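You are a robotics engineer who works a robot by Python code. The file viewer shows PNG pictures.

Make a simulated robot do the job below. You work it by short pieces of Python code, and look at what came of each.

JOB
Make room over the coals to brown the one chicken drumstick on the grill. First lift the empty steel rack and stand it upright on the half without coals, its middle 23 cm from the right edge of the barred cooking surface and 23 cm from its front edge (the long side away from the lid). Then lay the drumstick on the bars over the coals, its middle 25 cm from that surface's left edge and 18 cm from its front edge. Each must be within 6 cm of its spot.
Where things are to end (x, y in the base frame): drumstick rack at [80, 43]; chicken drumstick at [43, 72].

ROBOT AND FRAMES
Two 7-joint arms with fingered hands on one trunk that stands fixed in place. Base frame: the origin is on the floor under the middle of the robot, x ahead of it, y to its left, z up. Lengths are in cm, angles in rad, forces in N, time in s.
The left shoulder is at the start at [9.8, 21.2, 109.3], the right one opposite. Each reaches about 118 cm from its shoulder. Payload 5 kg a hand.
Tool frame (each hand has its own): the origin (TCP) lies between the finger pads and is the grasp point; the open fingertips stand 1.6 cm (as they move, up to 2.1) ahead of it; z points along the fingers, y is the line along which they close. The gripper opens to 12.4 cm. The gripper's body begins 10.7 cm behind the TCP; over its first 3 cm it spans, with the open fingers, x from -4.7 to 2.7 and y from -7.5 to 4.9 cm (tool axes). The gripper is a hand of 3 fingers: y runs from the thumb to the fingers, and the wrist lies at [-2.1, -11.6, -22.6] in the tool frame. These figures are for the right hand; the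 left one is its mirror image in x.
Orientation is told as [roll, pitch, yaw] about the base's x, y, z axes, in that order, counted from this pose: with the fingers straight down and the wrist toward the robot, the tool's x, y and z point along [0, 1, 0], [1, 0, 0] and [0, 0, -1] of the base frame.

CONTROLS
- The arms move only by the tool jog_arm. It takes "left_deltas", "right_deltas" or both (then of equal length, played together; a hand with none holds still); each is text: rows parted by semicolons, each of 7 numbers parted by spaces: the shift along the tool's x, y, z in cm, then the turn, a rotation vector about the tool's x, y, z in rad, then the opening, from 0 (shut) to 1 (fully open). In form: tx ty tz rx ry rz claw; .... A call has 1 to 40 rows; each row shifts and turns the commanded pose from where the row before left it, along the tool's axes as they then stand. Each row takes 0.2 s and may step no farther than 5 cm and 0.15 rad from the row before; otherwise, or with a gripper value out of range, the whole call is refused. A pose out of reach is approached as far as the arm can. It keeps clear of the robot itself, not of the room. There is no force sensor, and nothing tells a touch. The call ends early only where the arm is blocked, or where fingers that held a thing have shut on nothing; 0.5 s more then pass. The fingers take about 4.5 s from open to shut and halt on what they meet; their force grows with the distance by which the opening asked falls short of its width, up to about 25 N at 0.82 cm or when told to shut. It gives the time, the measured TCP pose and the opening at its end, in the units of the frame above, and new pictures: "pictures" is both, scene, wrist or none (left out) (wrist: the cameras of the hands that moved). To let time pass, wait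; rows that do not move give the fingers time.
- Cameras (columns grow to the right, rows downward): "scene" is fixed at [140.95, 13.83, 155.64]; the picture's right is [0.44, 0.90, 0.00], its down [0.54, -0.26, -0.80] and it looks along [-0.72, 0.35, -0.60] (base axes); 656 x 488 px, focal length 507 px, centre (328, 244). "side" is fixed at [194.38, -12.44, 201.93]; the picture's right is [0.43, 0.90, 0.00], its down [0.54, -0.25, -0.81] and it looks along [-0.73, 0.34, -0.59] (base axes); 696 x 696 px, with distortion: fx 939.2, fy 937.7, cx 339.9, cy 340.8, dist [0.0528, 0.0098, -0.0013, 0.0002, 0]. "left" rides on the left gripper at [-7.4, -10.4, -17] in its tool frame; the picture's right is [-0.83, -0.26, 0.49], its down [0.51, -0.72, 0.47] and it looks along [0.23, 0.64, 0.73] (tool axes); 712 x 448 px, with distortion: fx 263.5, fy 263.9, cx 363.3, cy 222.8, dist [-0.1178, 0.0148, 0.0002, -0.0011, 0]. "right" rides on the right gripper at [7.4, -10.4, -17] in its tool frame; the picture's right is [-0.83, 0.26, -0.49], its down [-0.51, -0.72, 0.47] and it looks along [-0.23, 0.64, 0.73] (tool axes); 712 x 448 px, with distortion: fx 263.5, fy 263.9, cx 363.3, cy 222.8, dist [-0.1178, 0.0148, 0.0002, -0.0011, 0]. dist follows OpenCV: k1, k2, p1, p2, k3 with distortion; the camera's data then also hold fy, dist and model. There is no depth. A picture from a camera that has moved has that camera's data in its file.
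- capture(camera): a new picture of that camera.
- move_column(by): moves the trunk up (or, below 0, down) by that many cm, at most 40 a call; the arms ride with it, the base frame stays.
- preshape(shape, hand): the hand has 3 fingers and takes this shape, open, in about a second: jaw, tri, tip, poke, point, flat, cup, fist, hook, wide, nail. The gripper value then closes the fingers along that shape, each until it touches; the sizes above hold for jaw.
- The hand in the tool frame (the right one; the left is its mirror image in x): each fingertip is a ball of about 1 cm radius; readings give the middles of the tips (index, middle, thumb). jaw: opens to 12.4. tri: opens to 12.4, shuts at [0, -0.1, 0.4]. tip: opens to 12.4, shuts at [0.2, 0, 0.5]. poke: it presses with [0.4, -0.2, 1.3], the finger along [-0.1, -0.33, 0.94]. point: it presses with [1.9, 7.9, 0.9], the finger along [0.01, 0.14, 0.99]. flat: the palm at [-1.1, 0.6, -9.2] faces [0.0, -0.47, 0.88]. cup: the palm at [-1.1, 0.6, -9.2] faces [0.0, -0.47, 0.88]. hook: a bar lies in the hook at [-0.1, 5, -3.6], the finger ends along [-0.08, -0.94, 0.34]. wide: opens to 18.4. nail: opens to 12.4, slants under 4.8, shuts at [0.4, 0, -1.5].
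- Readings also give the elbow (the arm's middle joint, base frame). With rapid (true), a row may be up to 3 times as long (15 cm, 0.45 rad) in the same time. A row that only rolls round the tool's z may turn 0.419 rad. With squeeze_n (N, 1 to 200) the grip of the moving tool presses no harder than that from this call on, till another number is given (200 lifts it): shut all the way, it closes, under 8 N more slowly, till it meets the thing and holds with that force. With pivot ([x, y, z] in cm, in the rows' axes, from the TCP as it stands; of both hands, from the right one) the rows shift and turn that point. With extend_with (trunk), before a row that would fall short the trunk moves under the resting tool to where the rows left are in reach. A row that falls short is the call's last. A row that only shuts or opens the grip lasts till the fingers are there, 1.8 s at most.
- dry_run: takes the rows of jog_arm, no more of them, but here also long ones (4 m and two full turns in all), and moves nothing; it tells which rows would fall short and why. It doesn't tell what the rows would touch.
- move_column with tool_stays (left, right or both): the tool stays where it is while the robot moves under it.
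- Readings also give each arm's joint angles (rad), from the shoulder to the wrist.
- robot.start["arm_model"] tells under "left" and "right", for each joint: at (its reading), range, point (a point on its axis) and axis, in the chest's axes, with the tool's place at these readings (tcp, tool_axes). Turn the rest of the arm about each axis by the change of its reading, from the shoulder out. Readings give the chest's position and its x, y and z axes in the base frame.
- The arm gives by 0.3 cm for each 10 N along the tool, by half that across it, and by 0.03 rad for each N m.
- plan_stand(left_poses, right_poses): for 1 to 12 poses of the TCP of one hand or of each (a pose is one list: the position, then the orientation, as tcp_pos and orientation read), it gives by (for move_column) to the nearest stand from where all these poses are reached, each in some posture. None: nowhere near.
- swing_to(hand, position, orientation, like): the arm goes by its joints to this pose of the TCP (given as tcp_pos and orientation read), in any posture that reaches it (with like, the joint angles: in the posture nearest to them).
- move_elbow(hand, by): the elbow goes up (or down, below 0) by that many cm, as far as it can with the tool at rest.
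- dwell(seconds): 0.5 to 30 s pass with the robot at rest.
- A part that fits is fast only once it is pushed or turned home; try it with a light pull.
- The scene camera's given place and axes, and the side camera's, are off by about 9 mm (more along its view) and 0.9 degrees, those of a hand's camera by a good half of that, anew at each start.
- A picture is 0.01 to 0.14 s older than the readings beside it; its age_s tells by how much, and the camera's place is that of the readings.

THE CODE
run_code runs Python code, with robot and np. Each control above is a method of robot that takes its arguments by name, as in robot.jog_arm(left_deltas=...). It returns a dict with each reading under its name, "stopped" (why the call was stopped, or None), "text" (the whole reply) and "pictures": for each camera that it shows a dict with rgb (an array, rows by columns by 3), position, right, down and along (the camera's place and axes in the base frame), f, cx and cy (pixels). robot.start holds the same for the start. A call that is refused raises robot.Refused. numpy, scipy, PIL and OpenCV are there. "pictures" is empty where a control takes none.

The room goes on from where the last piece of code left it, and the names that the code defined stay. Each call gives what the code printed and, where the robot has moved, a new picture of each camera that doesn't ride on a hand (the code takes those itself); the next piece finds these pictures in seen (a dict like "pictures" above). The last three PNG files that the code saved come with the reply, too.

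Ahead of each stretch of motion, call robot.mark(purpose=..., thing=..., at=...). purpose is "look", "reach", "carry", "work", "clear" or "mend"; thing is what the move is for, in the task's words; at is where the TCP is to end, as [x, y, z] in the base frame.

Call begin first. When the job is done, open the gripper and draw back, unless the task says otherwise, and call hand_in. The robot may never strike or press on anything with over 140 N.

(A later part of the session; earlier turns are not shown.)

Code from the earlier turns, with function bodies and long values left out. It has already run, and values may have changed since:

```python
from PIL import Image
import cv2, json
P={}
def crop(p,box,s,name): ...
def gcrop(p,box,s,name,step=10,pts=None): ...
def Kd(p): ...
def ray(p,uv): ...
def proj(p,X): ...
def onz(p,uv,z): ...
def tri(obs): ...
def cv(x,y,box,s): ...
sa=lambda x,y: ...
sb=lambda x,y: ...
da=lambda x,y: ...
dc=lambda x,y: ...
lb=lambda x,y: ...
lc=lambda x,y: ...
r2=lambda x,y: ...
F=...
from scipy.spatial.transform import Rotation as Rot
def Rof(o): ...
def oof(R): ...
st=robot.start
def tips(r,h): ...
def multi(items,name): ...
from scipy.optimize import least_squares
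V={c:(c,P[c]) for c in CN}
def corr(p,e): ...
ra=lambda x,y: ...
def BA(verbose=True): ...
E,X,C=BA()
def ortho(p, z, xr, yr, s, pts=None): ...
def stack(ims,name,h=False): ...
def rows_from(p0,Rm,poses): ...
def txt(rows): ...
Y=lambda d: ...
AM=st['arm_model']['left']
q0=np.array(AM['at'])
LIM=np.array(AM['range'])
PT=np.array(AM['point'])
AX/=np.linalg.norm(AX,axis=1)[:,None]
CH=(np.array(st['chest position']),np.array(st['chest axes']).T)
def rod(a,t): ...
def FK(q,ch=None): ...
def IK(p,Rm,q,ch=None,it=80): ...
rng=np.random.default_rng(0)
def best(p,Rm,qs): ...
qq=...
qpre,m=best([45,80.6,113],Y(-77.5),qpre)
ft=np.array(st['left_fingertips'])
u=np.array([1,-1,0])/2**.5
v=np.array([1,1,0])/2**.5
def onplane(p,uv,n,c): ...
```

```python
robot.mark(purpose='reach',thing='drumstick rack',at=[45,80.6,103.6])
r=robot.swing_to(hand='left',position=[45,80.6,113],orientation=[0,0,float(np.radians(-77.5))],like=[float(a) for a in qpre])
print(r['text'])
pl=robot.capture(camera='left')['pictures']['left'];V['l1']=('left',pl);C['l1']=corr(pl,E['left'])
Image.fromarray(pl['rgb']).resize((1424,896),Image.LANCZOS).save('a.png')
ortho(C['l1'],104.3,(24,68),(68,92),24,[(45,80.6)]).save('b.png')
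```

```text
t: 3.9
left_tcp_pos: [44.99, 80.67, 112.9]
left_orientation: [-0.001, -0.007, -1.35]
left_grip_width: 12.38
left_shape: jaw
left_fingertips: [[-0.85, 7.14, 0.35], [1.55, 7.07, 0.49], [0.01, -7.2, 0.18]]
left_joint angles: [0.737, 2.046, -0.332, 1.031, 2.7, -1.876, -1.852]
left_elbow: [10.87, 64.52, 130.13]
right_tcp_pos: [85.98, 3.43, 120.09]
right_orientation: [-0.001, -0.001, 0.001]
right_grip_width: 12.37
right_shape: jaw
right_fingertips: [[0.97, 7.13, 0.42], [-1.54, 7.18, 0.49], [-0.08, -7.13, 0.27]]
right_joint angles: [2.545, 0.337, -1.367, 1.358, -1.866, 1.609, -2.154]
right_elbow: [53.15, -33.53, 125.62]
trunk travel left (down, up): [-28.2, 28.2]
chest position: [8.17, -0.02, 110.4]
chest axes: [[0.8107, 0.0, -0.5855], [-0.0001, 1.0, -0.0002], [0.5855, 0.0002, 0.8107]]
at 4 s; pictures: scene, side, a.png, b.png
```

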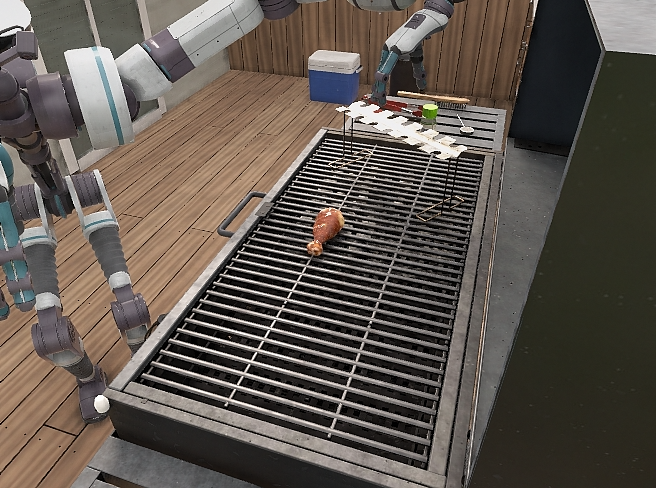

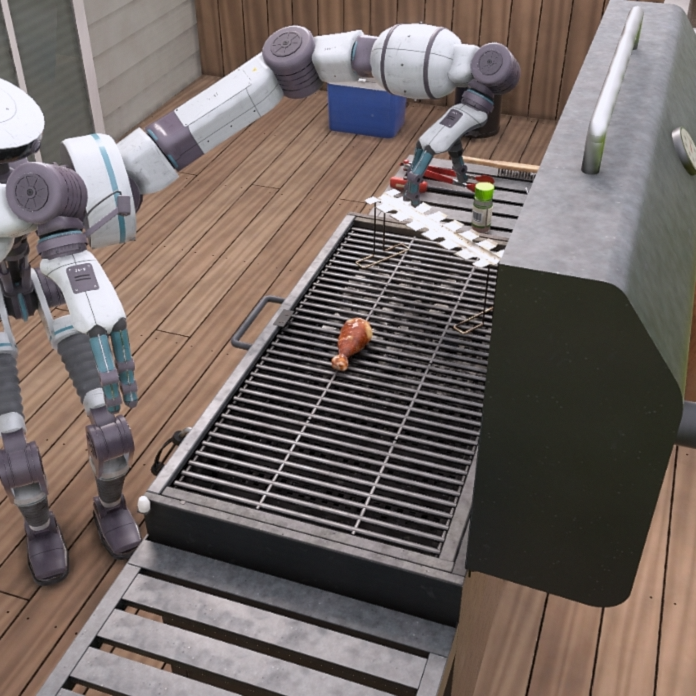

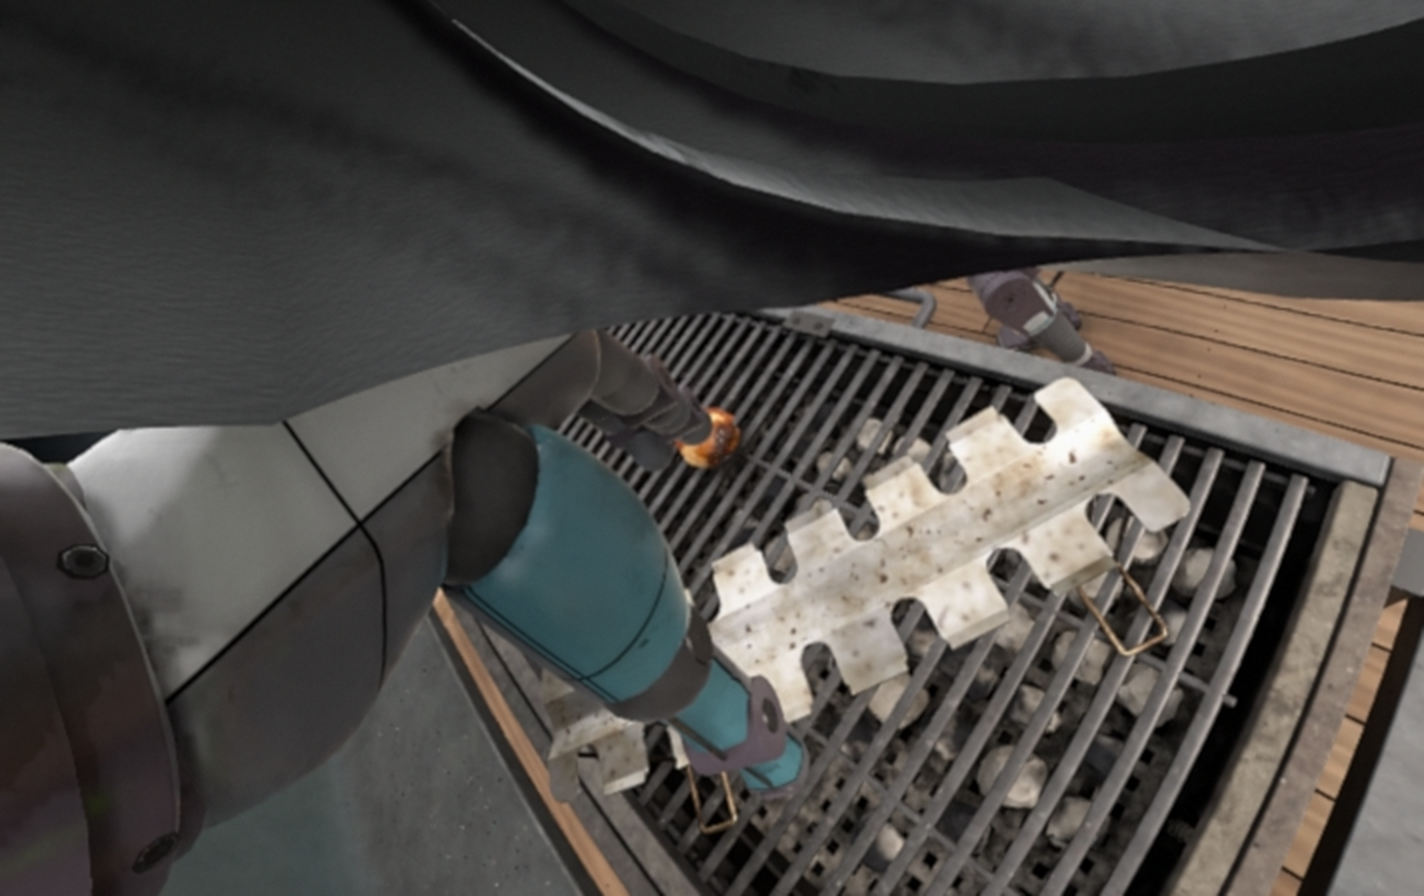

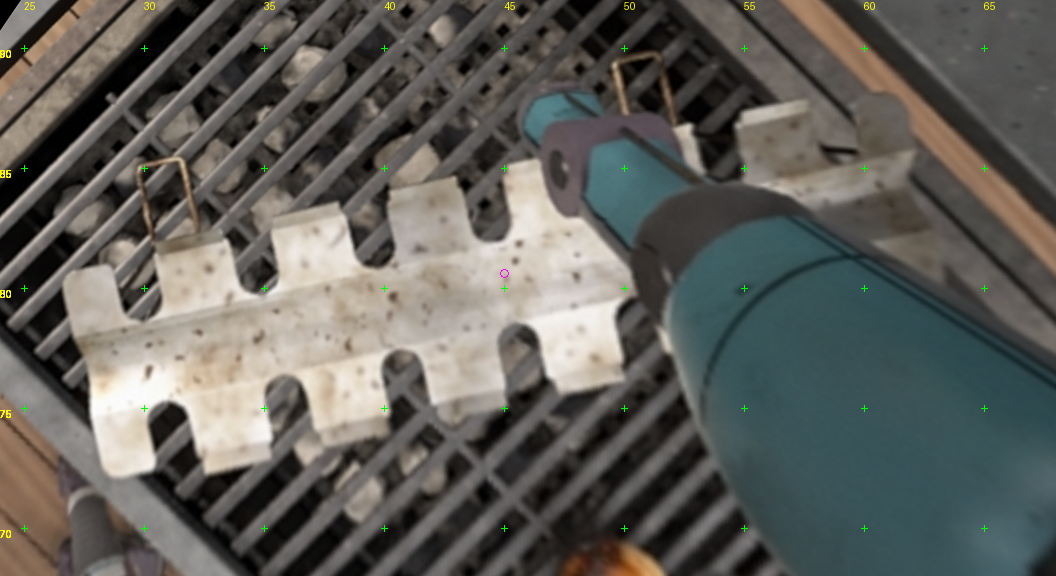

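```python
la=lambda x,y:cv(x,y,(0,0),2)
F['footA3'].append(('l1',la(1125,655)));F['footA4'].append(('l1',la(1167,636)));F['xb1L'].append(('l1',la(1233,702)))
F['tF1']=[('l1',la(906,672)),('left',lb(213,605))]
F['tF2']=[('l1',la(853,695)),('left',lb(197,512))]
F['tF3']=[('l1',la(812,711)),('left',lb(184,452))]
F['tF4']=[('l1',la(952,650)),('left',lb(228,681))]
F['dot']=[('l1',la(910,557)),('left',lb(350,551))]
F['dot2']=[('l1',la(986,510)),('left',lb(378,739))]
F['tN1']=[('l1',la(908,457)),('left',lb(510,703))]
E,X,C=BA()
ar=np.array([np.cos(np.radians(12.5)),np.sin(np.radians(12.5)),0]);br=np.array([-ar[1],ar[0],0])
for k in F:
    if k[0] in 'td' or k.startswith('foot'): d=X[k]-[45,80.6,0]; print(k,round(d@ar,2),round(d@br,2),round(d[2],2))
gcrop(V['l1'][1],(340,180,600,380),5,'a.png')
cur=r
def pose(r): return np.array(r['left_tcp_pos']),Rof(r['left_orientation'])
poses=[([45,80.4,103.6],Y(-77.5),1),([45,80.4,108],Y(-77.5),1),([48,77,113],Y(-76),1),([55,70,114],Y(-73),1),([76,47,114],Y(-65),1),([80,43,108],Y(-65),1),([80,43,103.6],Y(-65),1),([80,43,112],Y(-65),1),([60,54,112],Y(35),1),([57,56,104],Y(45),1),([57,56,92],Y(45),1),([57,56,98],Y(45),1),([42,73,98],Y(45),1),([42,73,92],Y(45),1),([40,70,112],Y(45),1)]
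print(robot.dry_run(left_deltas=txt(rows_from(*pose(cur),poses)))['text'])
```

```text
cost 103.0743510322566
scene [ 0.441 -0.134  1.837  0.005  0.009  0.008]
side [0.388 0.049 0.458 0.004 0.001 0.003]
left [ 0.199 -0.287  0.335 -0.004  0.002  0.002]
right [ 0.007  0.225  0.445 -0.     0.004  0.002]
egg [83.26  5.23 90.39] [('left', [np.float64(-0.3), np.float64(1.1)])]
xb1 [90.9  21.84 89.06] []
xb2 [102.61  33.52  89.09] []
knob [63.08 49.91 90.53] []
footA1 [29.43 69.85 89.46] []
footA2 [31.99 70.58 89.43] []
footA3 [29.16 83.84 89.47] []
footA4 [26.36 83.35 89.48] []
footB1 [61.08 76.8  89.46] []
footB2 [63.9  77.42 89.46] []
xb1L [24.33 87.93 89.11] []
cornerFL [ 8.62 78.06 90.23] []
cap [ 16.52 112.05  93.56] []
tab [ 28.95  73.87 104.21] []
spot [85.6  11.03 90.26] []
cFR [82.09  8.28 90.18] []
cBR [115.17  44.34  90.24] []
gap1 [74.39 38.15 89.13] []
gap2 [85.99 49.92 89.09] []
tF1 [ 40.16  84.36 104.67] []
tF2 [ 42.82  84.89 104.69] []
tF3 [ 44.81  85.3  104.85] []
tF4 [ 37.98  83.86 104.65] []
dot [ 38.96  79.03 104.26] [('l1', [np.float64(-1.6), np.float64(0.2)]), ('left', [np.float64(0.4), np.float64(9.3)])]
dot2 [ 34.82  78.05 104.77] [('l1', [np.float64(-1.4), np.float64(0.3)]), ('left', [np.float64(0.2), np.float64(3.3)])]
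tN1 [ 37.2   73.64 104.16] [('l1', [np.float64(2.6), np.float64(-0.3)]), ('left', [np.float64(-0.4), np.float64(-18.1)])]
[('side', array([0.1, 0.5])), ('side', array([ 0. , -0.5])), ('side', array([0.2, 0.2])), ('side', array([0. , 0.1])), ('side', array([-0.3, -0.2])), ('scene', array([0.4, 0.6])), ('scene', array([0. , 0.2])), ('scene', array([-0.1,  0. ])), ('scene', array([1.4, 1.5])), ('left', array([-1., -2.])), ('left', array([-0.5, -2. ])), ('right', array([-0.3,  0.2])), ('right', array([-0.5,  1.1]))]
footA1 -17.53 -7.12 89.46
footA2 -14.87 -6.97 89.43
footA3 -14.77 6.59 89.47
footA4 -17.61 6.72 89.48
footB1 14.88 -7.19 89.46
footB2 17.76 -7.2 89.46
tab -17.13 -3.09 104.21
tF1 -3.91 4.72 104.67
tF2 -1.2 4.66 104.69
tF3 0.84 4.62 104.85
tF4 -6.15 4.7 104.65
dot -6.24 -0.22 104.26
dot2 -10.49 -0.29 104.77
tN1 -9.12 -5.1 104.16
every row is in reach
left fingertips at the last pose, as now bent (base frame): [[45.6, 74.3, 111.7], [43.9, 76.1, 111.6], [34.9, 64.9, 111.8]]
at 4 s; pictures: scene, side, a.png
```

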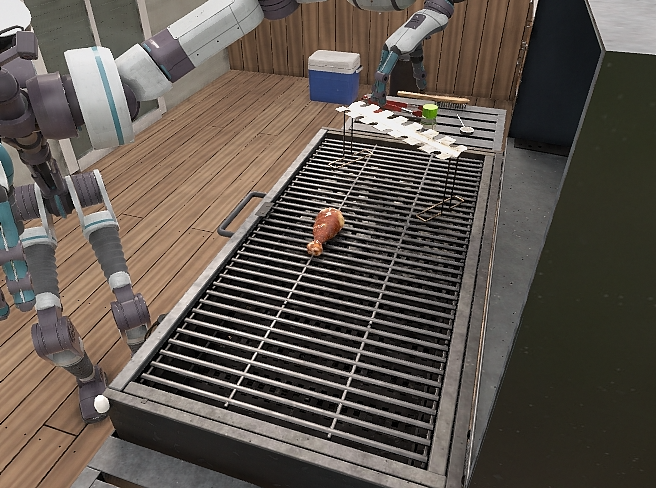

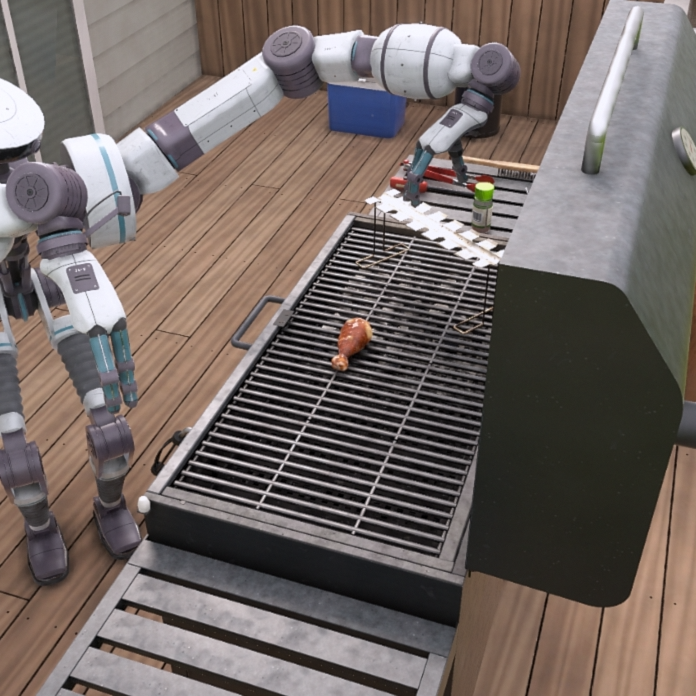

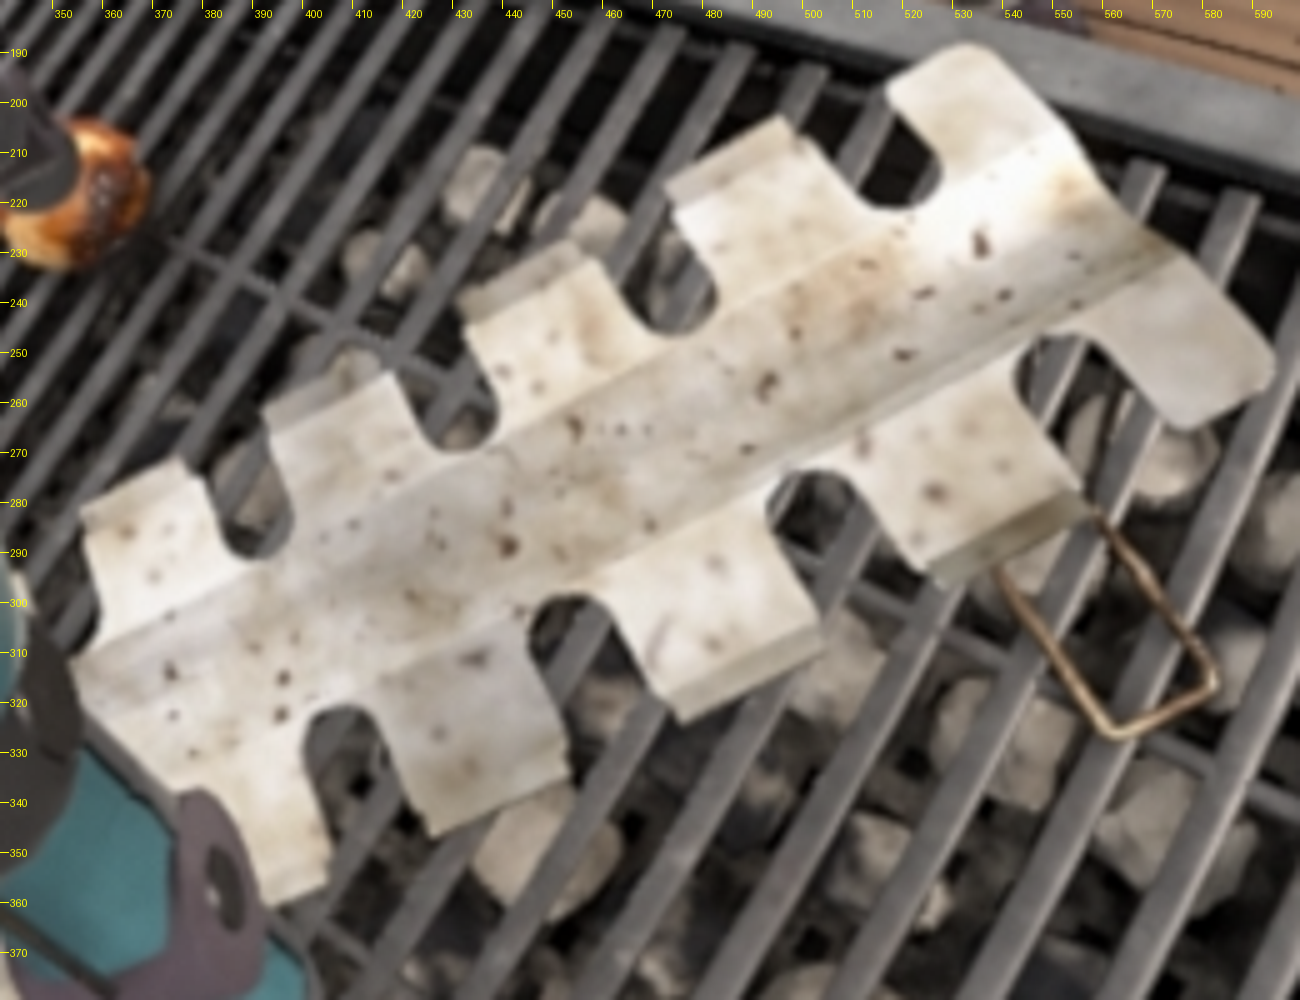

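```python
for k in ['dot','dot2','tN1']: F.pop(k)
E,X,C=BA(False)
G=np.array([45,80.6,104.0])+2.0*ar-0.22*br; print(G)
p,Rm=pose(cur)
poses=[(np.r_[p[:2]+(G[:2]-p[:2])*s,z],Y(-77.5),g) for s,z,g in [(.4,111.3,1),(.85,109,1),(1,106.8,1),(1,105,1),(1,104,1)]]
poses+=[(G,Y(-77.5),0)]
robot.mark(purpose='reach',thing='drumstick rack',at=[float(a) for a in G])
cur=robot.jog_arm(left_deltas=txt(rows_from(p,Rm,poses)),pictures='both')
def show(r):
    print('stopped',r['stopped']);print('\n'.join(l for l in r['text'].split('\n') if not l.startswith(('right','chest','trunk'))))
show(cur)
pl=cur['pictures']['left']
gcrop(pl,(250,150,650,440),3,'a.png',step=20,pts=proj(corr(pl,E['left']),tips(cur,'left')))
multi([(cur['pictures']['scene'],(340,70,470,180),5,None),(cur['pictures']['side'],(375,160,505,270),5,None)],'b.png')
```

```text
[ 47.     80.818 104.   ]
stopped None
t: 7.9
left_tcp_pos: [46.89, 80.73, 104.07]
left_orientation: [0.0, 0.008, -1.357]
left_grip_width: 8.91
left_shape: jaw
left_fingertips: [[-0.75, 5.21, 0.47], [1.48, 4.95, 0.48], [0.13, -5.62, 0.45]]
left_joint angles: [0.768, 1.936, -0.344, 1.107, 2.587, -1.768, -1.848]
left_elbow: [10.84, 66.15, 125.5]
left joints allow a turn about the tool's z of: [1.047, -1.92]
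Traceback (most recent call last):
  File "code14", line 15, in <module>
    multi([(cur['pictures']['scene'],(340,70,470,180),5,None),(cur['pictures']['side'],(375,160,505,270),5,None)],'b.png')
                                                               ~~~~~~~~~~~~~~~^^^^^^^^
KeyError: 'side'
at 8 s; pictures: scene, side, a.png
```

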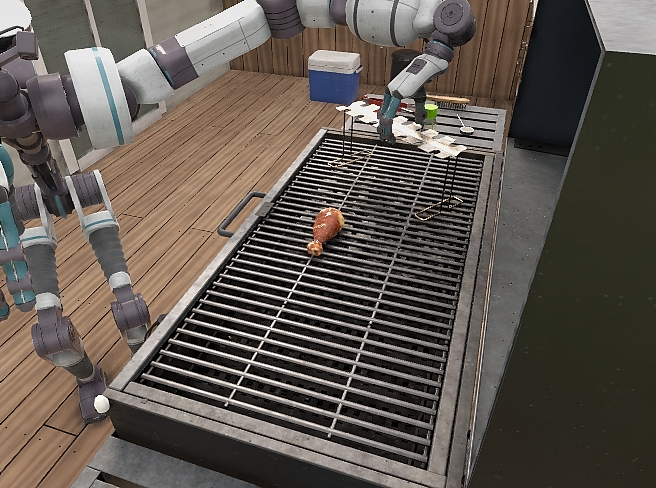

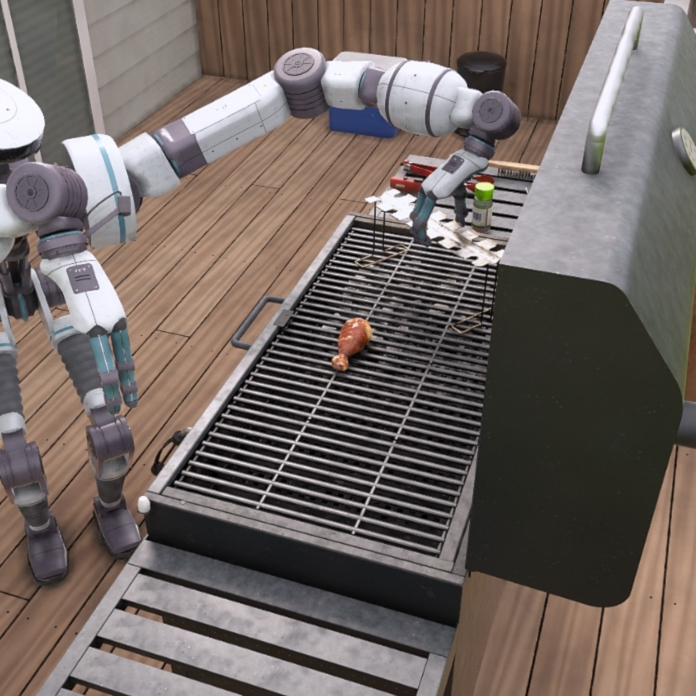

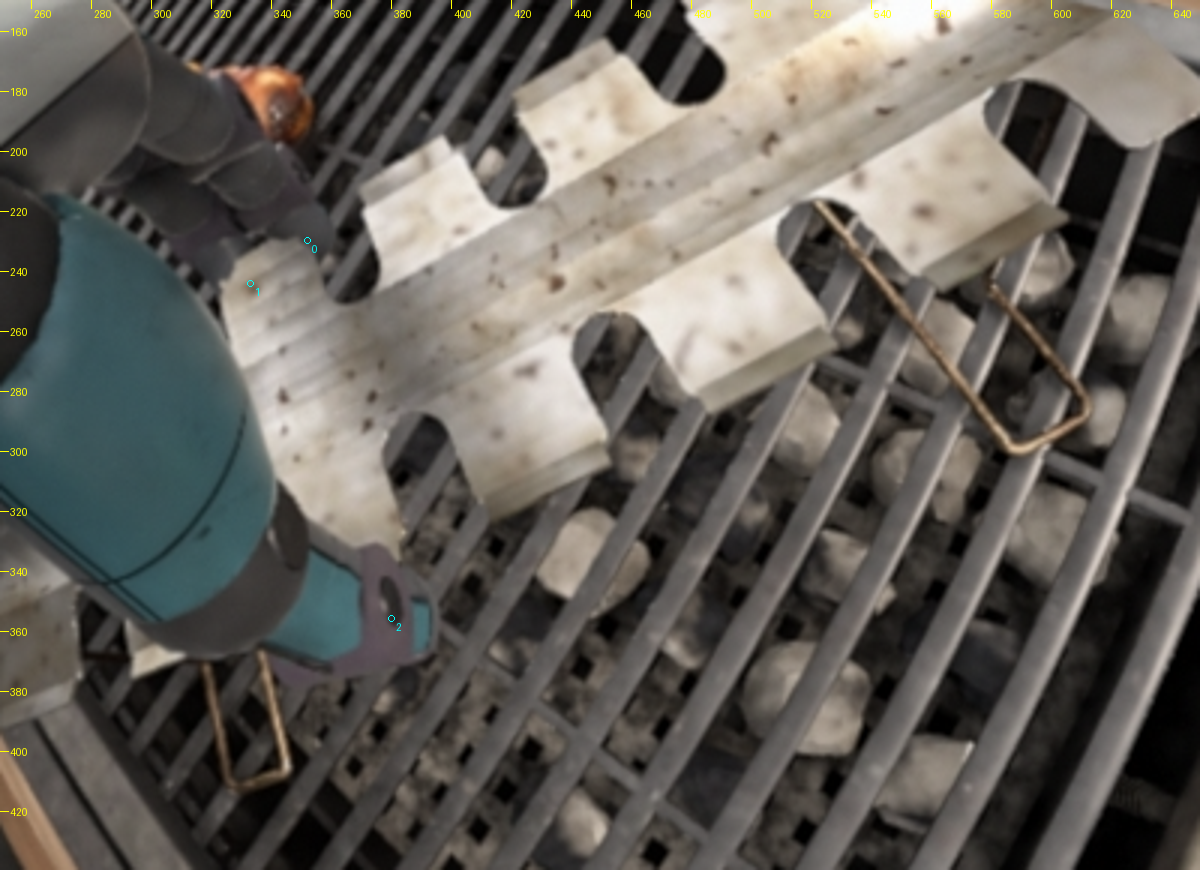

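```python
from scipy.interpolate import PchipInterpolator
def path(keys,step=3.0,rstep=.11,ease=True):
    # keys: (pos, yaw deg, grip); smooth curve, eased at both ends
    K=np.array([list(k[0])+[k[1],k[2]] for k in keys],float)
    d=np.maximum(np.linalg.norm(np.diff(K[:,:3],axis=0),axis=1)/step,np.abs(np.radians(np.diff(K[:,3])))/rstep)
    s=np.r_[0,np.cumsum(d)]; f=PchipInterpolator(s,K)
    n=int(np.ceil(s[-1]))+2; w=np.minimum(1,np.minimum(np.arange(1,n+1),np.arange(n,0,-1))/3); t=np.cumsum(w)/w.sum()*s[-1]
    return [(x[:3],Y(x[3]),float(np.clip(x[4],0,1))) for x in f(t)]
gl=cur['pictures']['left'];gpose=pose(cur)
cmd=(G,Y(-77.5))
poses=path([(G,-77.5,0),(G+[0,0,4],-77.5,0),(G+[2,-2.5,10],-77,0)],step=2.2)
robot.mark(purpose='carry',thing='drumstick rack',at=[81.8,43.8,104])
cur=robot.jog_arm(left_deltas=txt(rows_from(*cmd,poses)),pictures='both');cmd=poses[-1][:2]
show(cur)
pl=cur['pictures']['left'];ps=robot.capture(camera='side')['pictures']['side']
gcrop(pl,(250,150,650,440),3,'a.png',step=20,pts=proj(corr(pl,E['left']),tips(cur,'left')))
```

```text
stopped None
t: 10.1
left_tcp_pos: [49.15, 78.28, 114.24]
left_orientation: [0.001, 0.006, -1.347]
left_grip_width: 8.46
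left_shape: jaw
left_fingertips: [[-0.85, 5.25, 0.46], [1.47, 4.32, 0.39], [0.01, -5.34, 0.39]]
left_joint angles: [0.639, 2.019, -0.136, 1.03, 2.649, -1.862, -1.756]
left_elbow: [13.17, 64.5, 129.6]
left joints allow a turn about the tool's z of: [0.349, -5.061]
at 10 s; pictures: scene, side, a.png
```

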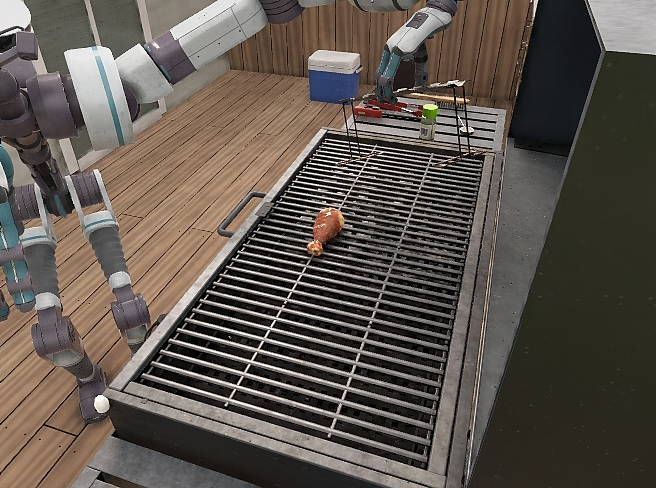

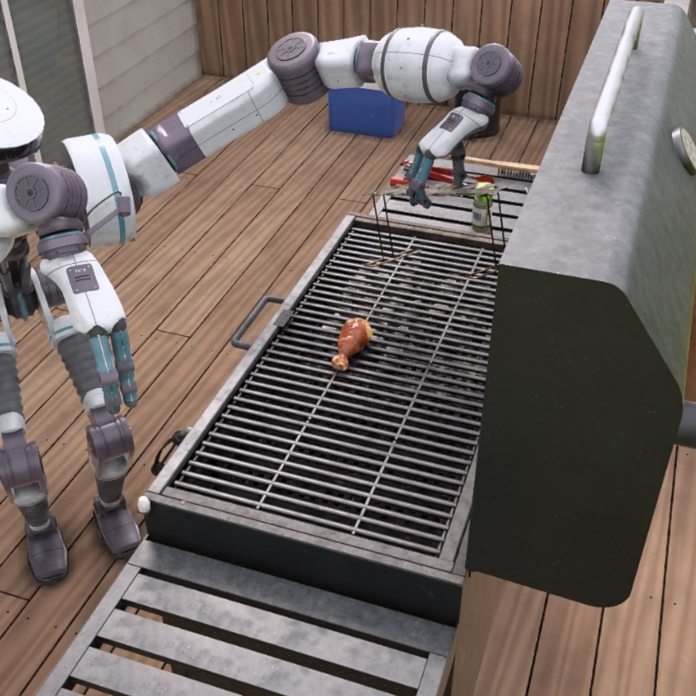

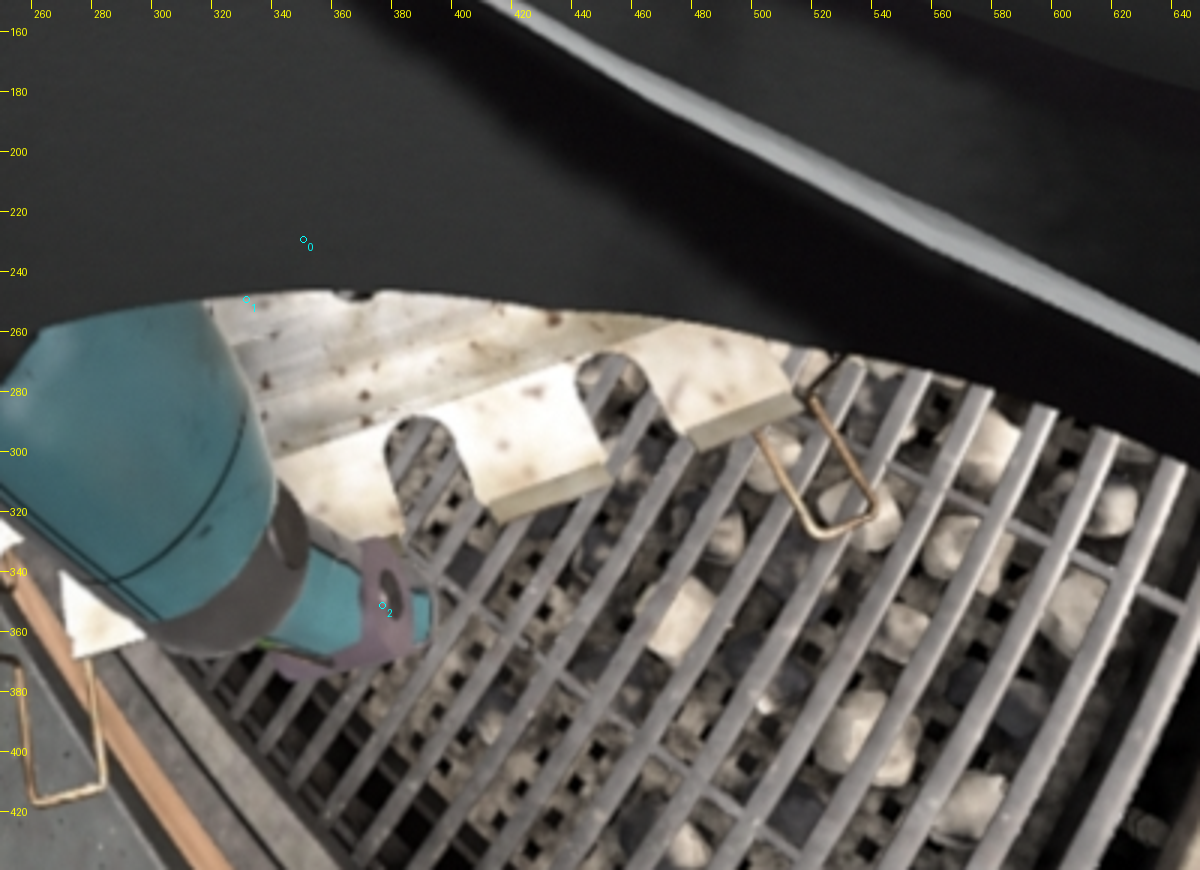

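```python
gcrop(seen['scene'],(320,60,500,185),6,'a.png')
gcrop(seen['side'],(350,160,520,290),6,'b.png')
```

```text
at 10 s; pictures: a.png, b.png
```

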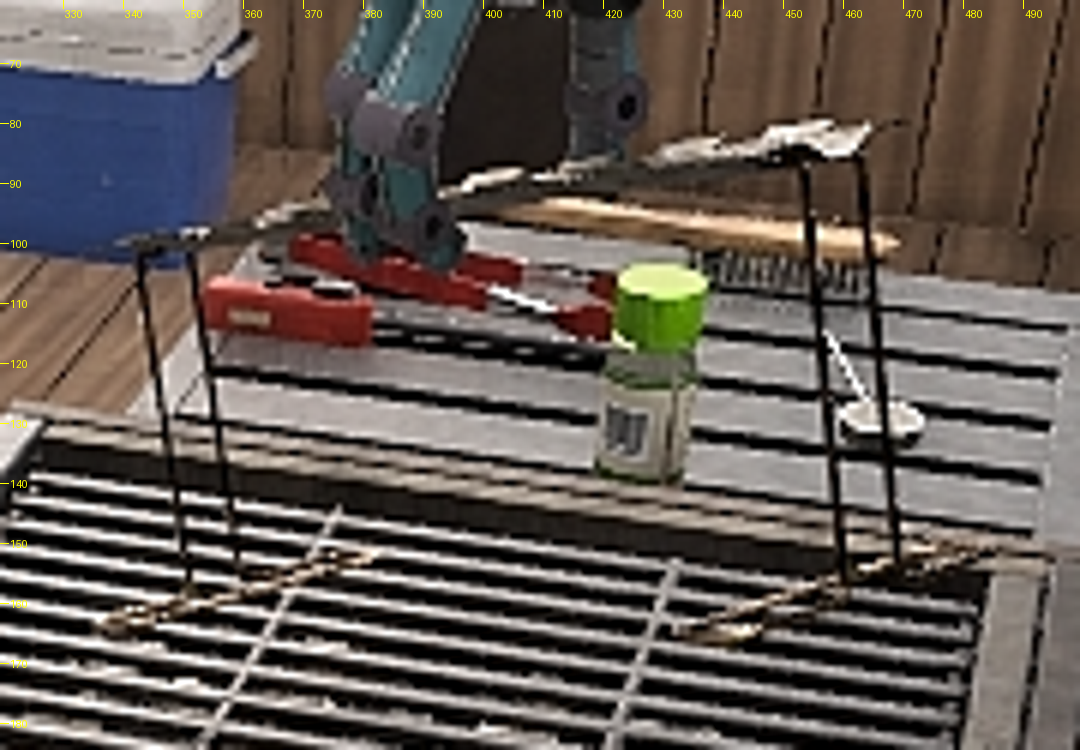

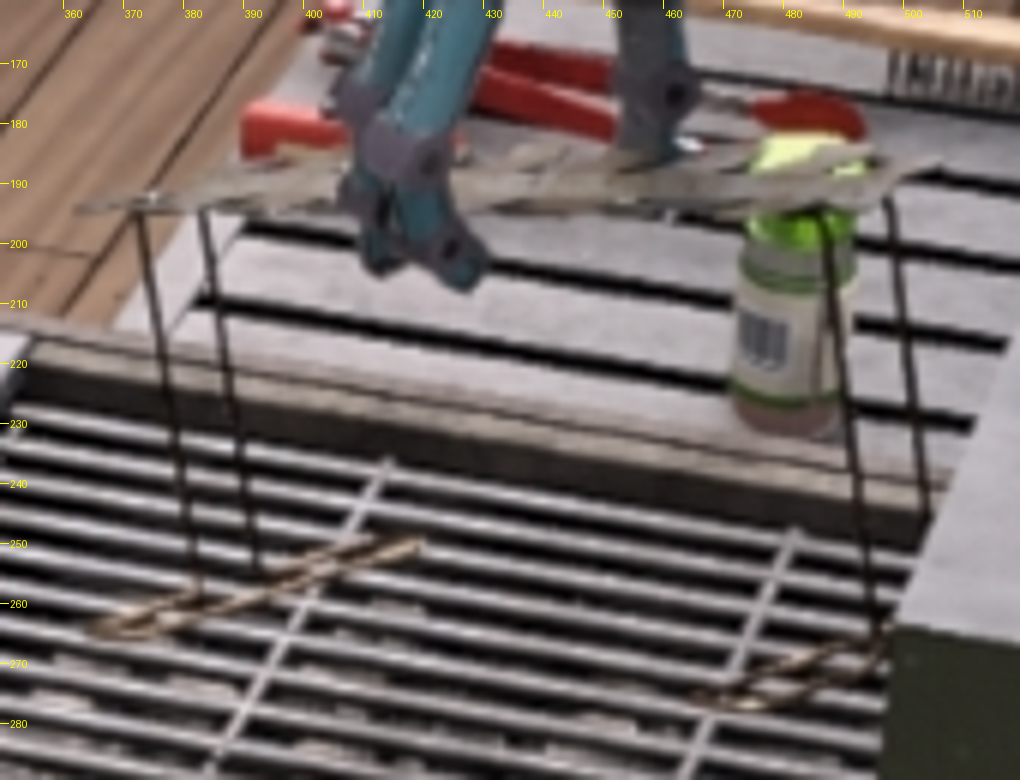

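```python
M={'A1':(-17.65,-6.9,0),'A2':(-14.85,-6.9,0),'A3':(-14.85,6.9,0),'A4':(-17.65,6.9,0),'B1':(14.85,-6.9,0),'B2':(17.65,-6.9,0),'B3':(17.65,6.9,0),'B4':(14.85,6.9,0),
'Al1':(-17.65,-1.6,0),'Al2':(-17.65,1.6,0),'Bl1':(17.65,-1.6,0),'Bl2':(17.65,1.6,0),'tF1':(-3.9,4.9,15.2),'tF2':(-1.15,4.9,15.2),'tF3':(.9,4.9,15.2),'tF4':(-6.15,4.9,15.2),'tF5':(-8.9,4.9,15.2)}
def fitrack(obs,x0):
    def res(x):
        R=Rot.from_euler('xyz',x[3:]).as_matrix()
        return np.concatenate([proj(c,x[:3]+R@np.array(M[k]))[0]-uv for c,k,uv in obs])
    o=least_squares(res,x0,loss='soft_l1');R=Rot.from_euler('xyz',o.x[3:]).as_matrix()
    print('pos',o.x[:3],'rpy',np.degrees(o.x[3:]),'res',res(o.x).round(1))
    for k in ['A1','A2','A3','A4','B1','B2','B3','B4']: print(k,(o.x[:3]+R@np.array(M[k])).round(1),end=' ')
    print();return o.x[:3],R
cs,cd,cl=C['scene'],C['side'],corr(pl,E['left'])
a_=lambda x,y:cv(x,y,(320,60),6);b_=lambda x,y:cv(x,y,(350,160),6);c_=lambda x,y:cv(x,y,(250,150),3)
obs=[(cs,'A1',a_(95,626)),(cs,'A3',a_(380,553)),(cs,'B1',a_(672,630)),(cs,'B2',a_(738,640)),(cs,'Al1',a_(190,592)),(cs,'Bl1',a_(846,596)),
(cd,'A1',b_(86,632)),(cd,'A2',b_(145,635)),(cd,'A3',b_(424,541)),(cd,'B1',b_(690,698)),(cd,'B2',b_(750,708)),(cd,'Al1',b_(198,592)),
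(cl,'A3',c_(817,537)),(cl,'A4',c_(877,510)),(cl,'B3',c_(34,805)),(cl,'B4',c_(104,790)),(cl,'tF1',c_(612,484)),(cl,'tF2',c_(500,525)),(cl,'tF4',c_(700,453)),(cl,'tF5',c_(802,412))]
rp,rR=fitrack(obs,[50,78,100,0,-.3,.2])
g0=corr(gl,E['left'])
obs=[(g0,'A3',c_(1015,452)),(g0,'A4',c_(1092,413)),(g0,'B3',c_(230,788)),(g0,'B4',c_(289,773)),(g0,'tF1',c_(610,466)),(g0,'tF2',c_(491,521)),(g0,'tF4',c_(708,414)),(g0,'tF5',c_(837,346)),(cd,'A1',(355,261)),(cd,'B1',(451,327))]
rp0,rR0=fitrack(obs,[45,80,89.4,0,0,.2])
print('tips in rack now',(tips(cur,'left')-rp)@rR, 'tcp',(pose(cur)[0]-rp)@rR,'before',(gpose[0]-rp0)@rR0)
```

```text
pos [ 52.799  77.689 100.19 ] rpy [ -4.642 -21.57   12.741] res [-0.9 -0.3 -0.7  0.3 -0.2  0.7 -0.5 -0.8 -0.6  0.8 -0.9  0.7 -1.  -0.1 -3.2  0.3 -1.   0.6 -0.1  0.5  0.1 -0.  -0.7  0.6  0.8  0.4  0.3  0.8 -1.1  1.3 -1.8
  0.4 -0.2  0.5 -0.6  0.5  0.1 -0.4  0.3 -0.3]
A1 [38.1 67.3 94.2] A2 [40.6 67.9 95.3] A3 [38.  81.4 94.2] A4 [35.5 80.8 93.2] B1 [ 67.6  74.  106.2] B2 [ 70.1  74.6 107.2] B3 [ 67.5  88.1 106.2] B4 [ 65.   87.5 105.1] 
pos [45.13  79.831 89.354] rpy [-1.536 -0.063 11.715] res [ 0.7  0.2 -0.1 -0.5  0.4  0.8 -1.4 -0.3 -0.5 -0.4 -0.1  0.1  0.6  0.1 -0.1  0.6 -1.2  0.8 -0.6  0.1]
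A1 [29.2 69.5 89.5] A2 [32.  70.1 89.5] A3 [29.2 83.6 89.2] A4 [26.4 83.  89.1] B1 [61.1 76.1 89.6] B2 [63.8 76.7 89.6] B3 [61.  90.2 89.2] B4 [58.3 89.6 89.2] 
tips in rack now [[ 1.012 -5.002 13.818]
 [ 3.197 -4.009 13.117]
 [ 1.848  5.569 14.49 ]] tcp [ 1.977  0.217 14.391] before [ 1.922  0.128 14.722]
at 10 s; pictures: none, as the robot has not moved
```

```python
# drumstick by silhouettes
def mask(p,box):
    h=cv2.cvtColor(p['rgb'],cv2.COLOR_RGB2HSV);m=((h[...,1]>70)&(h[...,2]>55)&((h[...,0]<25)|(h[...,0]>170))).astype(np.uint8)
    mm=np.zeros_like(m);mm[box[1]:box[3],box[0]:box[2]]=m[box[1]:box[3],box[0]:box[2]]
    mm=cv2.morphologyEx(mm,cv2.MORPH_CLOSE,np.ones((3,3),np.uint8))
    cs_,_=cv2.findContours(mm,cv2.RETR_EXTERNAL,cv2.CHAIN_APPROX_NONE);o=np.zeros_like(m);cv2.drawContours(o,[max(cs_,key=cv2.contourArea)],-1,1,-1);return o
MS={'scene':mask(P['scene'],(300,200,350,260)),'side':mask(P['side'],(325,310,378,376)),'left':mask(P['left'],(380,200,435,278))}
g=np.stack(np.meshgrid(np.arange(48,68,.2),np.arange(45,65,.2),np.arange(88.5,98,.2),indexing='ij'),-1).reshape(-1,3)
for c,m in MS.items():
    uv=proj(C[c],g).round().astype(int); g=g[m[uv[:,1],uv[:,0]]>0]
print('hull',g.mean(0),g.min(0),g.max(0));w,e=np.linalg.eigh(np.cov(g[:,:2].T));ax=e[:,1]*np.sign(e[0,1]);print(np.degrees(np.arctan2(ax[1],ax[0])))
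hull=g
def sim(poses,q,every=2):
    q=np.array(q,float)
    for i,(p,Rm,_) in enumerate(poses):
        q,ok=IK(np.array(p),Rm,q); x,Rx,pts,axs=FK(q); cam=x+Rx@[-7.4,-10.4,-17]; d=cam-pts[5]
        if i%every==0 or i==len(poses)-1 or not ok: print(np.round(p,1),ok,q.round(2),pts[3].round(0),'cam',round(np.linalg.norm(np.cross(d,axs[4])),1))
def YT(y,t): return Y(y)@Rot.from_rotvec([0,np.radians(t),0]).as_matrix()
print(YT(-77,10)[:,2],rR[:,2])
def path(keys,step=3.0,rstep=.11,ramp=3):
    # keys: (pos, yaw deg, lean about tool y deg, grip)
    K=np.array([list(k[0])+list(k[1:]) for k in keys],float)
    d=np.maximum(np.linalg.norm(np.diff(K[:,:3],axis=0),axis=1)/step,np.linalg.norm(np.radians(np.diff(K[:,3:5],axis=0)),axis=1)/rstep)
    s=np.r_[0,np.cumsum(d)]; f=PchipInterpolator(s,K)
    n=int(np.ceil(s[-1]))+ramp-1; w=np.minimum(1,np.minimum(np.arange(1,n+1),np.arange(n,0,-1))/ramp); t=np.cumsum(w)/w.sum()*s[-1]
    return [(x[:3],YT(x[3],x[4]),float(np.clip(x[5],0,1))) for x in f(np.minimum(t,s[-1]))]
for t in (0,10):
    poses=path([(cmd[0],-77,0,0),([53,74,119],-77,t*.8,0),([60,66,120.5],-75,t,0),([72,52,120.5],-69,t,0),([77,42.5,117],-65,t,0)],step=2.5)
    print('lean',t);sim(poses,cur['left_joint angles'])
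    print(robot.dry_run(left_deltas=txt(rows_from(*cmd,poses)))['text'])
```

```text
hull [58.308 54.739 91.416] [52.6 48.2 88.5] [65.4 60.2 96.1]
-47.49628868263159
[ 0.169  0.039 -0.985] [-0.375 -0.002  0.927]
lean 0
[ 49.4  77.9 114.7] True [ 0.63  2.02 -0.13  1.02  2.66 -1.87 -1.75] [ 13.  64. 130.] cam 4.6
[ 51.4  75.8 117.7] True [ 0.56  2.07 -0.06  1.01  2.71 -1.87 -1.71] [ 15.  63. 132.] cam 4.3
[ 54.1  72.7 119.4] True [ 0.5   2.11 -0.01  1.03  2.76 -1.84 -1.67] [ 16.  62. 133.] cam 4.2
[ 57.3  69.1 120.3] True [ 0.45  2.16  0.03  1.06  2.81 -1.78 -1.61] [ 18.  61. 135.] cam 4.2
[ 60.5  65.4 120.5] True [ 0.41  2.2   0.07  1.1   2.85 -1.71 -1.56] [ 19.  60. 136.] cam 4.4
[ 63.8  61.8 120.5] True [ 0.35  2.22  0.14  1.12  2.86 -1.64 -1.5 ] [ 21.  59. 137.] cam 4.8
[ 67.1  58.2 120.5] True [ 0.28  2.24  0.22  1.14  2.86 -1.58 -1.43] [ 23.  58. 137.] cam 5.1
[ 70.2  54.5 120.5] True [ 0.22  2.27  0.29  1.15  2.86 -1.52 -1.36] [ 25.  57. 137.] cam 5.6
[ 72.8  50.7 120.4] True [ 0.18  2.3   0.35  1.17  2.86 -1.45 -1.29] [ 27.  56. 137.] cam 6.2
[ 75.1  46.7 119. ] True [ 0.14  2.33  0.39  1.22  2.86 -1.37 -1.23] [ 28.  55. 138.] cam 7.1
[ 76.7  43.2 117.3] True [ 0.12  2.35  0.41  1.26  2.86 -1.28 -1.18] [ 30.  54. 138.] cam 7.8
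[ 77.   42.5 117. ] True [ 0.11  2.36  0.41  1.27  2.86 -1.26 -1.17] [ 30.  54. 138.] cam 8.0
every row is in reach
left fingertips at the last pose, as now bent (base frame): [[78.3, 37.2, 116.3], [80.1, 39.1, 116.4], [74.6, 47.2, 116.5]]
lean 10
[ 49.4  77.9 114.7] True [ 0.65  2.02 -0.14  1.04  2.65 -1.85 -1.75] [ 13.  64. 130.] cam 4.7
[ 51.4  75.8 117.7] True [ 0.69  2.04 -0.11  1.09  2.67 -1.79 -1.73] [ 12.  64. 131.] cam 4.9
[ 54.1  72.7 119.4] True [ 0.67  2.07 -0.06  1.14  2.7  -1.72 -1.69] [ 12.  63. 132.] cam 5.1
[ 57.3  69.1 120.3] True [ 0.63  2.1  -0.02  1.19  2.73 -1.64 -1.64] [ 13.  62. 133.] cam 5.4
[ 60.5  65.4 120.5] True [ 0.57  2.13  0.03  1.23  2.76 -1.55 -1.59] [ 15.  62. 135.] cam 5.9
[ 63.8  61.8 120.5] True [ 0.5   2.18  0.08  1.26  2.8  -1.48 -1.55] [ 17.  60. 136.] cam 6.4
[ 67.1  58.2 120.5] True [ 0.43  2.22  0.12  1.28  2.84 -1.4  -1.5 ] [ 19.  59. 137.] cam 6.9
[ 70.2  54.5 120.5] True [ 0.37  2.27  0.17  1.29  2.86 -1.33 -1.45] [ 21.  57. 139.] cam 7.4
[ 72.8  50.7 120.4] True [ 0.32  2.3   0.23  1.31  2.86 -1.26 -1.38] [ 23.  56. 139.] cam 7.9
[ 75.1  46.7 119. ] True [ 0.28  2.34  0.26  1.36  2.86 -1.17 -1.32] [ 25.  55. 140.] cam 8.5
[ 76.7  43.2 117.3] True [ 0.24  2.36  0.28  1.41  2.86 -1.09 -1.27] [ 26.  54. 140.] cam 9.1
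[ 77.   42.5 117. ] True [ 0.24  2.37  0.29  1.41  2.86 -1.07 -1.26] [ 26.  54. 140.] cam 9.2
every row is in reach
left fingertips at the last pose, as now bent (base frame): [[78.4, 37.2, 116.1], [80.1, 39.1, 116.6], [74.7, 47.3, 116.4]]
at 10 s; pictures: scene, side
```

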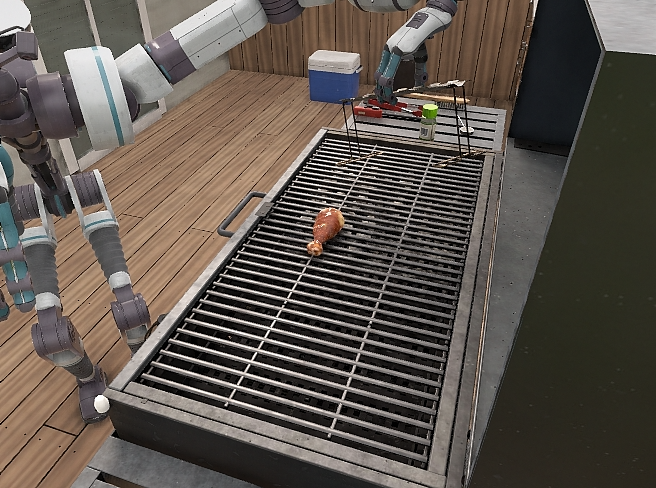

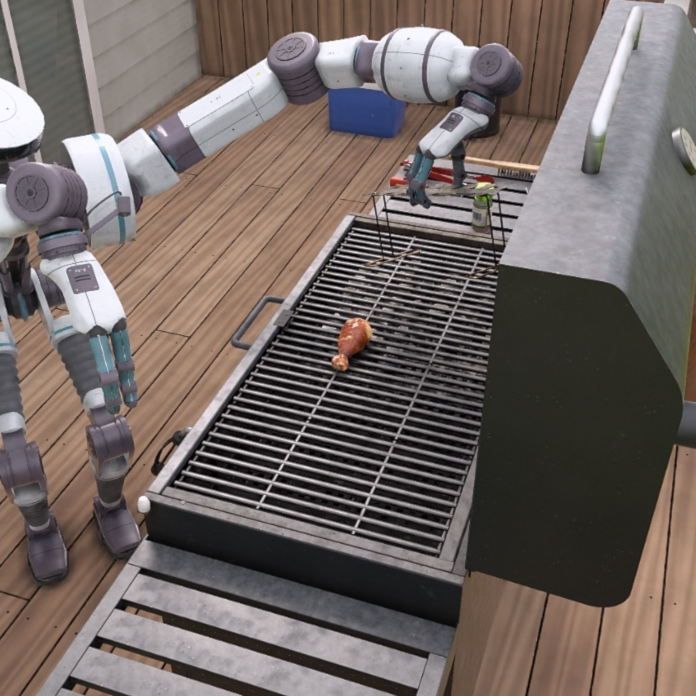

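```python
from scipy.spatial import cKDTree
kd=cKDTree(hull)
def wire():
    o=[]
    for a,b in [('A1','A2'),('A2','A3'),('A3','A4'),('A4','A1'),('B1','B2'),('B2','B3'),('B3','B4'),('B4','B1')]:
        o+=list(np.linspace(M[a],M[b],10))
    return np.array(o)
Wr=wire(); pn,Rn=pose(cur); Wt=((rp+Wr@rR.T)-pn)@Rn
poses=path([(cmd[0],-77,0,0),([52,73.8,119.3],-77,6.5,0),([59,65,121.3],-75,8,0),([70,49.5,121.3],-69,5,0),([74.8,41.8,118],-65.5,1,0),([76,40.4,113.5],-65,0,0)],step=2.3,ramp=4)
cl_=[];vm=[]
for p,Rm,_ in poses:
    W=p+Wt@Rm.T; cl_.append(kd.query(W)[0].min()); vm.append((W@v).max())
print(len(poses),np.round(cl_,1),max(vm),W[:,2].min())
dr=robot.dry_run(left_deltas=txt(rows_from(*cmd,poses)))['text'];print(dr)
if min(cl_)>2.3 and max(vm)<112.5 and 'every row' in dr:
    robot.mark(purpose='carry',thing='drumstick rack',at=[81.8,43.8,104])
    cur=robot.jog_arm(left_deltas=txt(rows_from(*cmd,poses)),pictures='both');cmd=poses[-1][:2]
    show(cur)
    pl=cur['pictures']['left'];ps=robot.capture(camera='side')['pictures']['side']
    gcrop(pl,(220,100,660,448),3,'a.png',step=20,pts=proj(corr(pl,E['left']),tips(cur,'left')))
    gcrop(cur['pictures']['scene'],(200,100,500,330),4,'b.png',step=20)
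    gcrop(ps,(250,210,510,450),4,'c.png',step=20)
```

```text
26 [15.6 14.9 13.8 12.5 11.3 10.1  9.1  8.1  7.2  6.4  5.8  5.2  4.8  4.3  3.9  3.6  3.6  4.   4.7  5.4  6.5  7.7  8.   7.8  7.7  7.6] 109.89154313564538 92.42236282098328
every row is in reach
left fingertips at the last pose, as now bent (base frame): [[77.4, 35.1, 112.8], [79.1, 37.0, 112.9], [73.7, 45.1, 112.9]]
stopped None
t: 15.8
left_tcp_pos: [75.96, 40.19, 113.24]
left_orientation: [0.001, 0.003, -1.139]
left_grip_width: 8.46
left_shape: jaw
left_fingertips: [[-0.85, 5.25, 0.46], [1.47, 4.32, 0.39], [0.01, -5.34, 0.39]]
left_joint angles: [-0.014, 2.187, 0.719, 1.398, 2.569, -1.244, -0.974]
left_elbow: [29.56, 58.78, 131.76]
left joints allow a turn about the tool's z of: [1.222, -3.142]
at 16 s; pictures: scene, side, a.png, b.png, c.png
```

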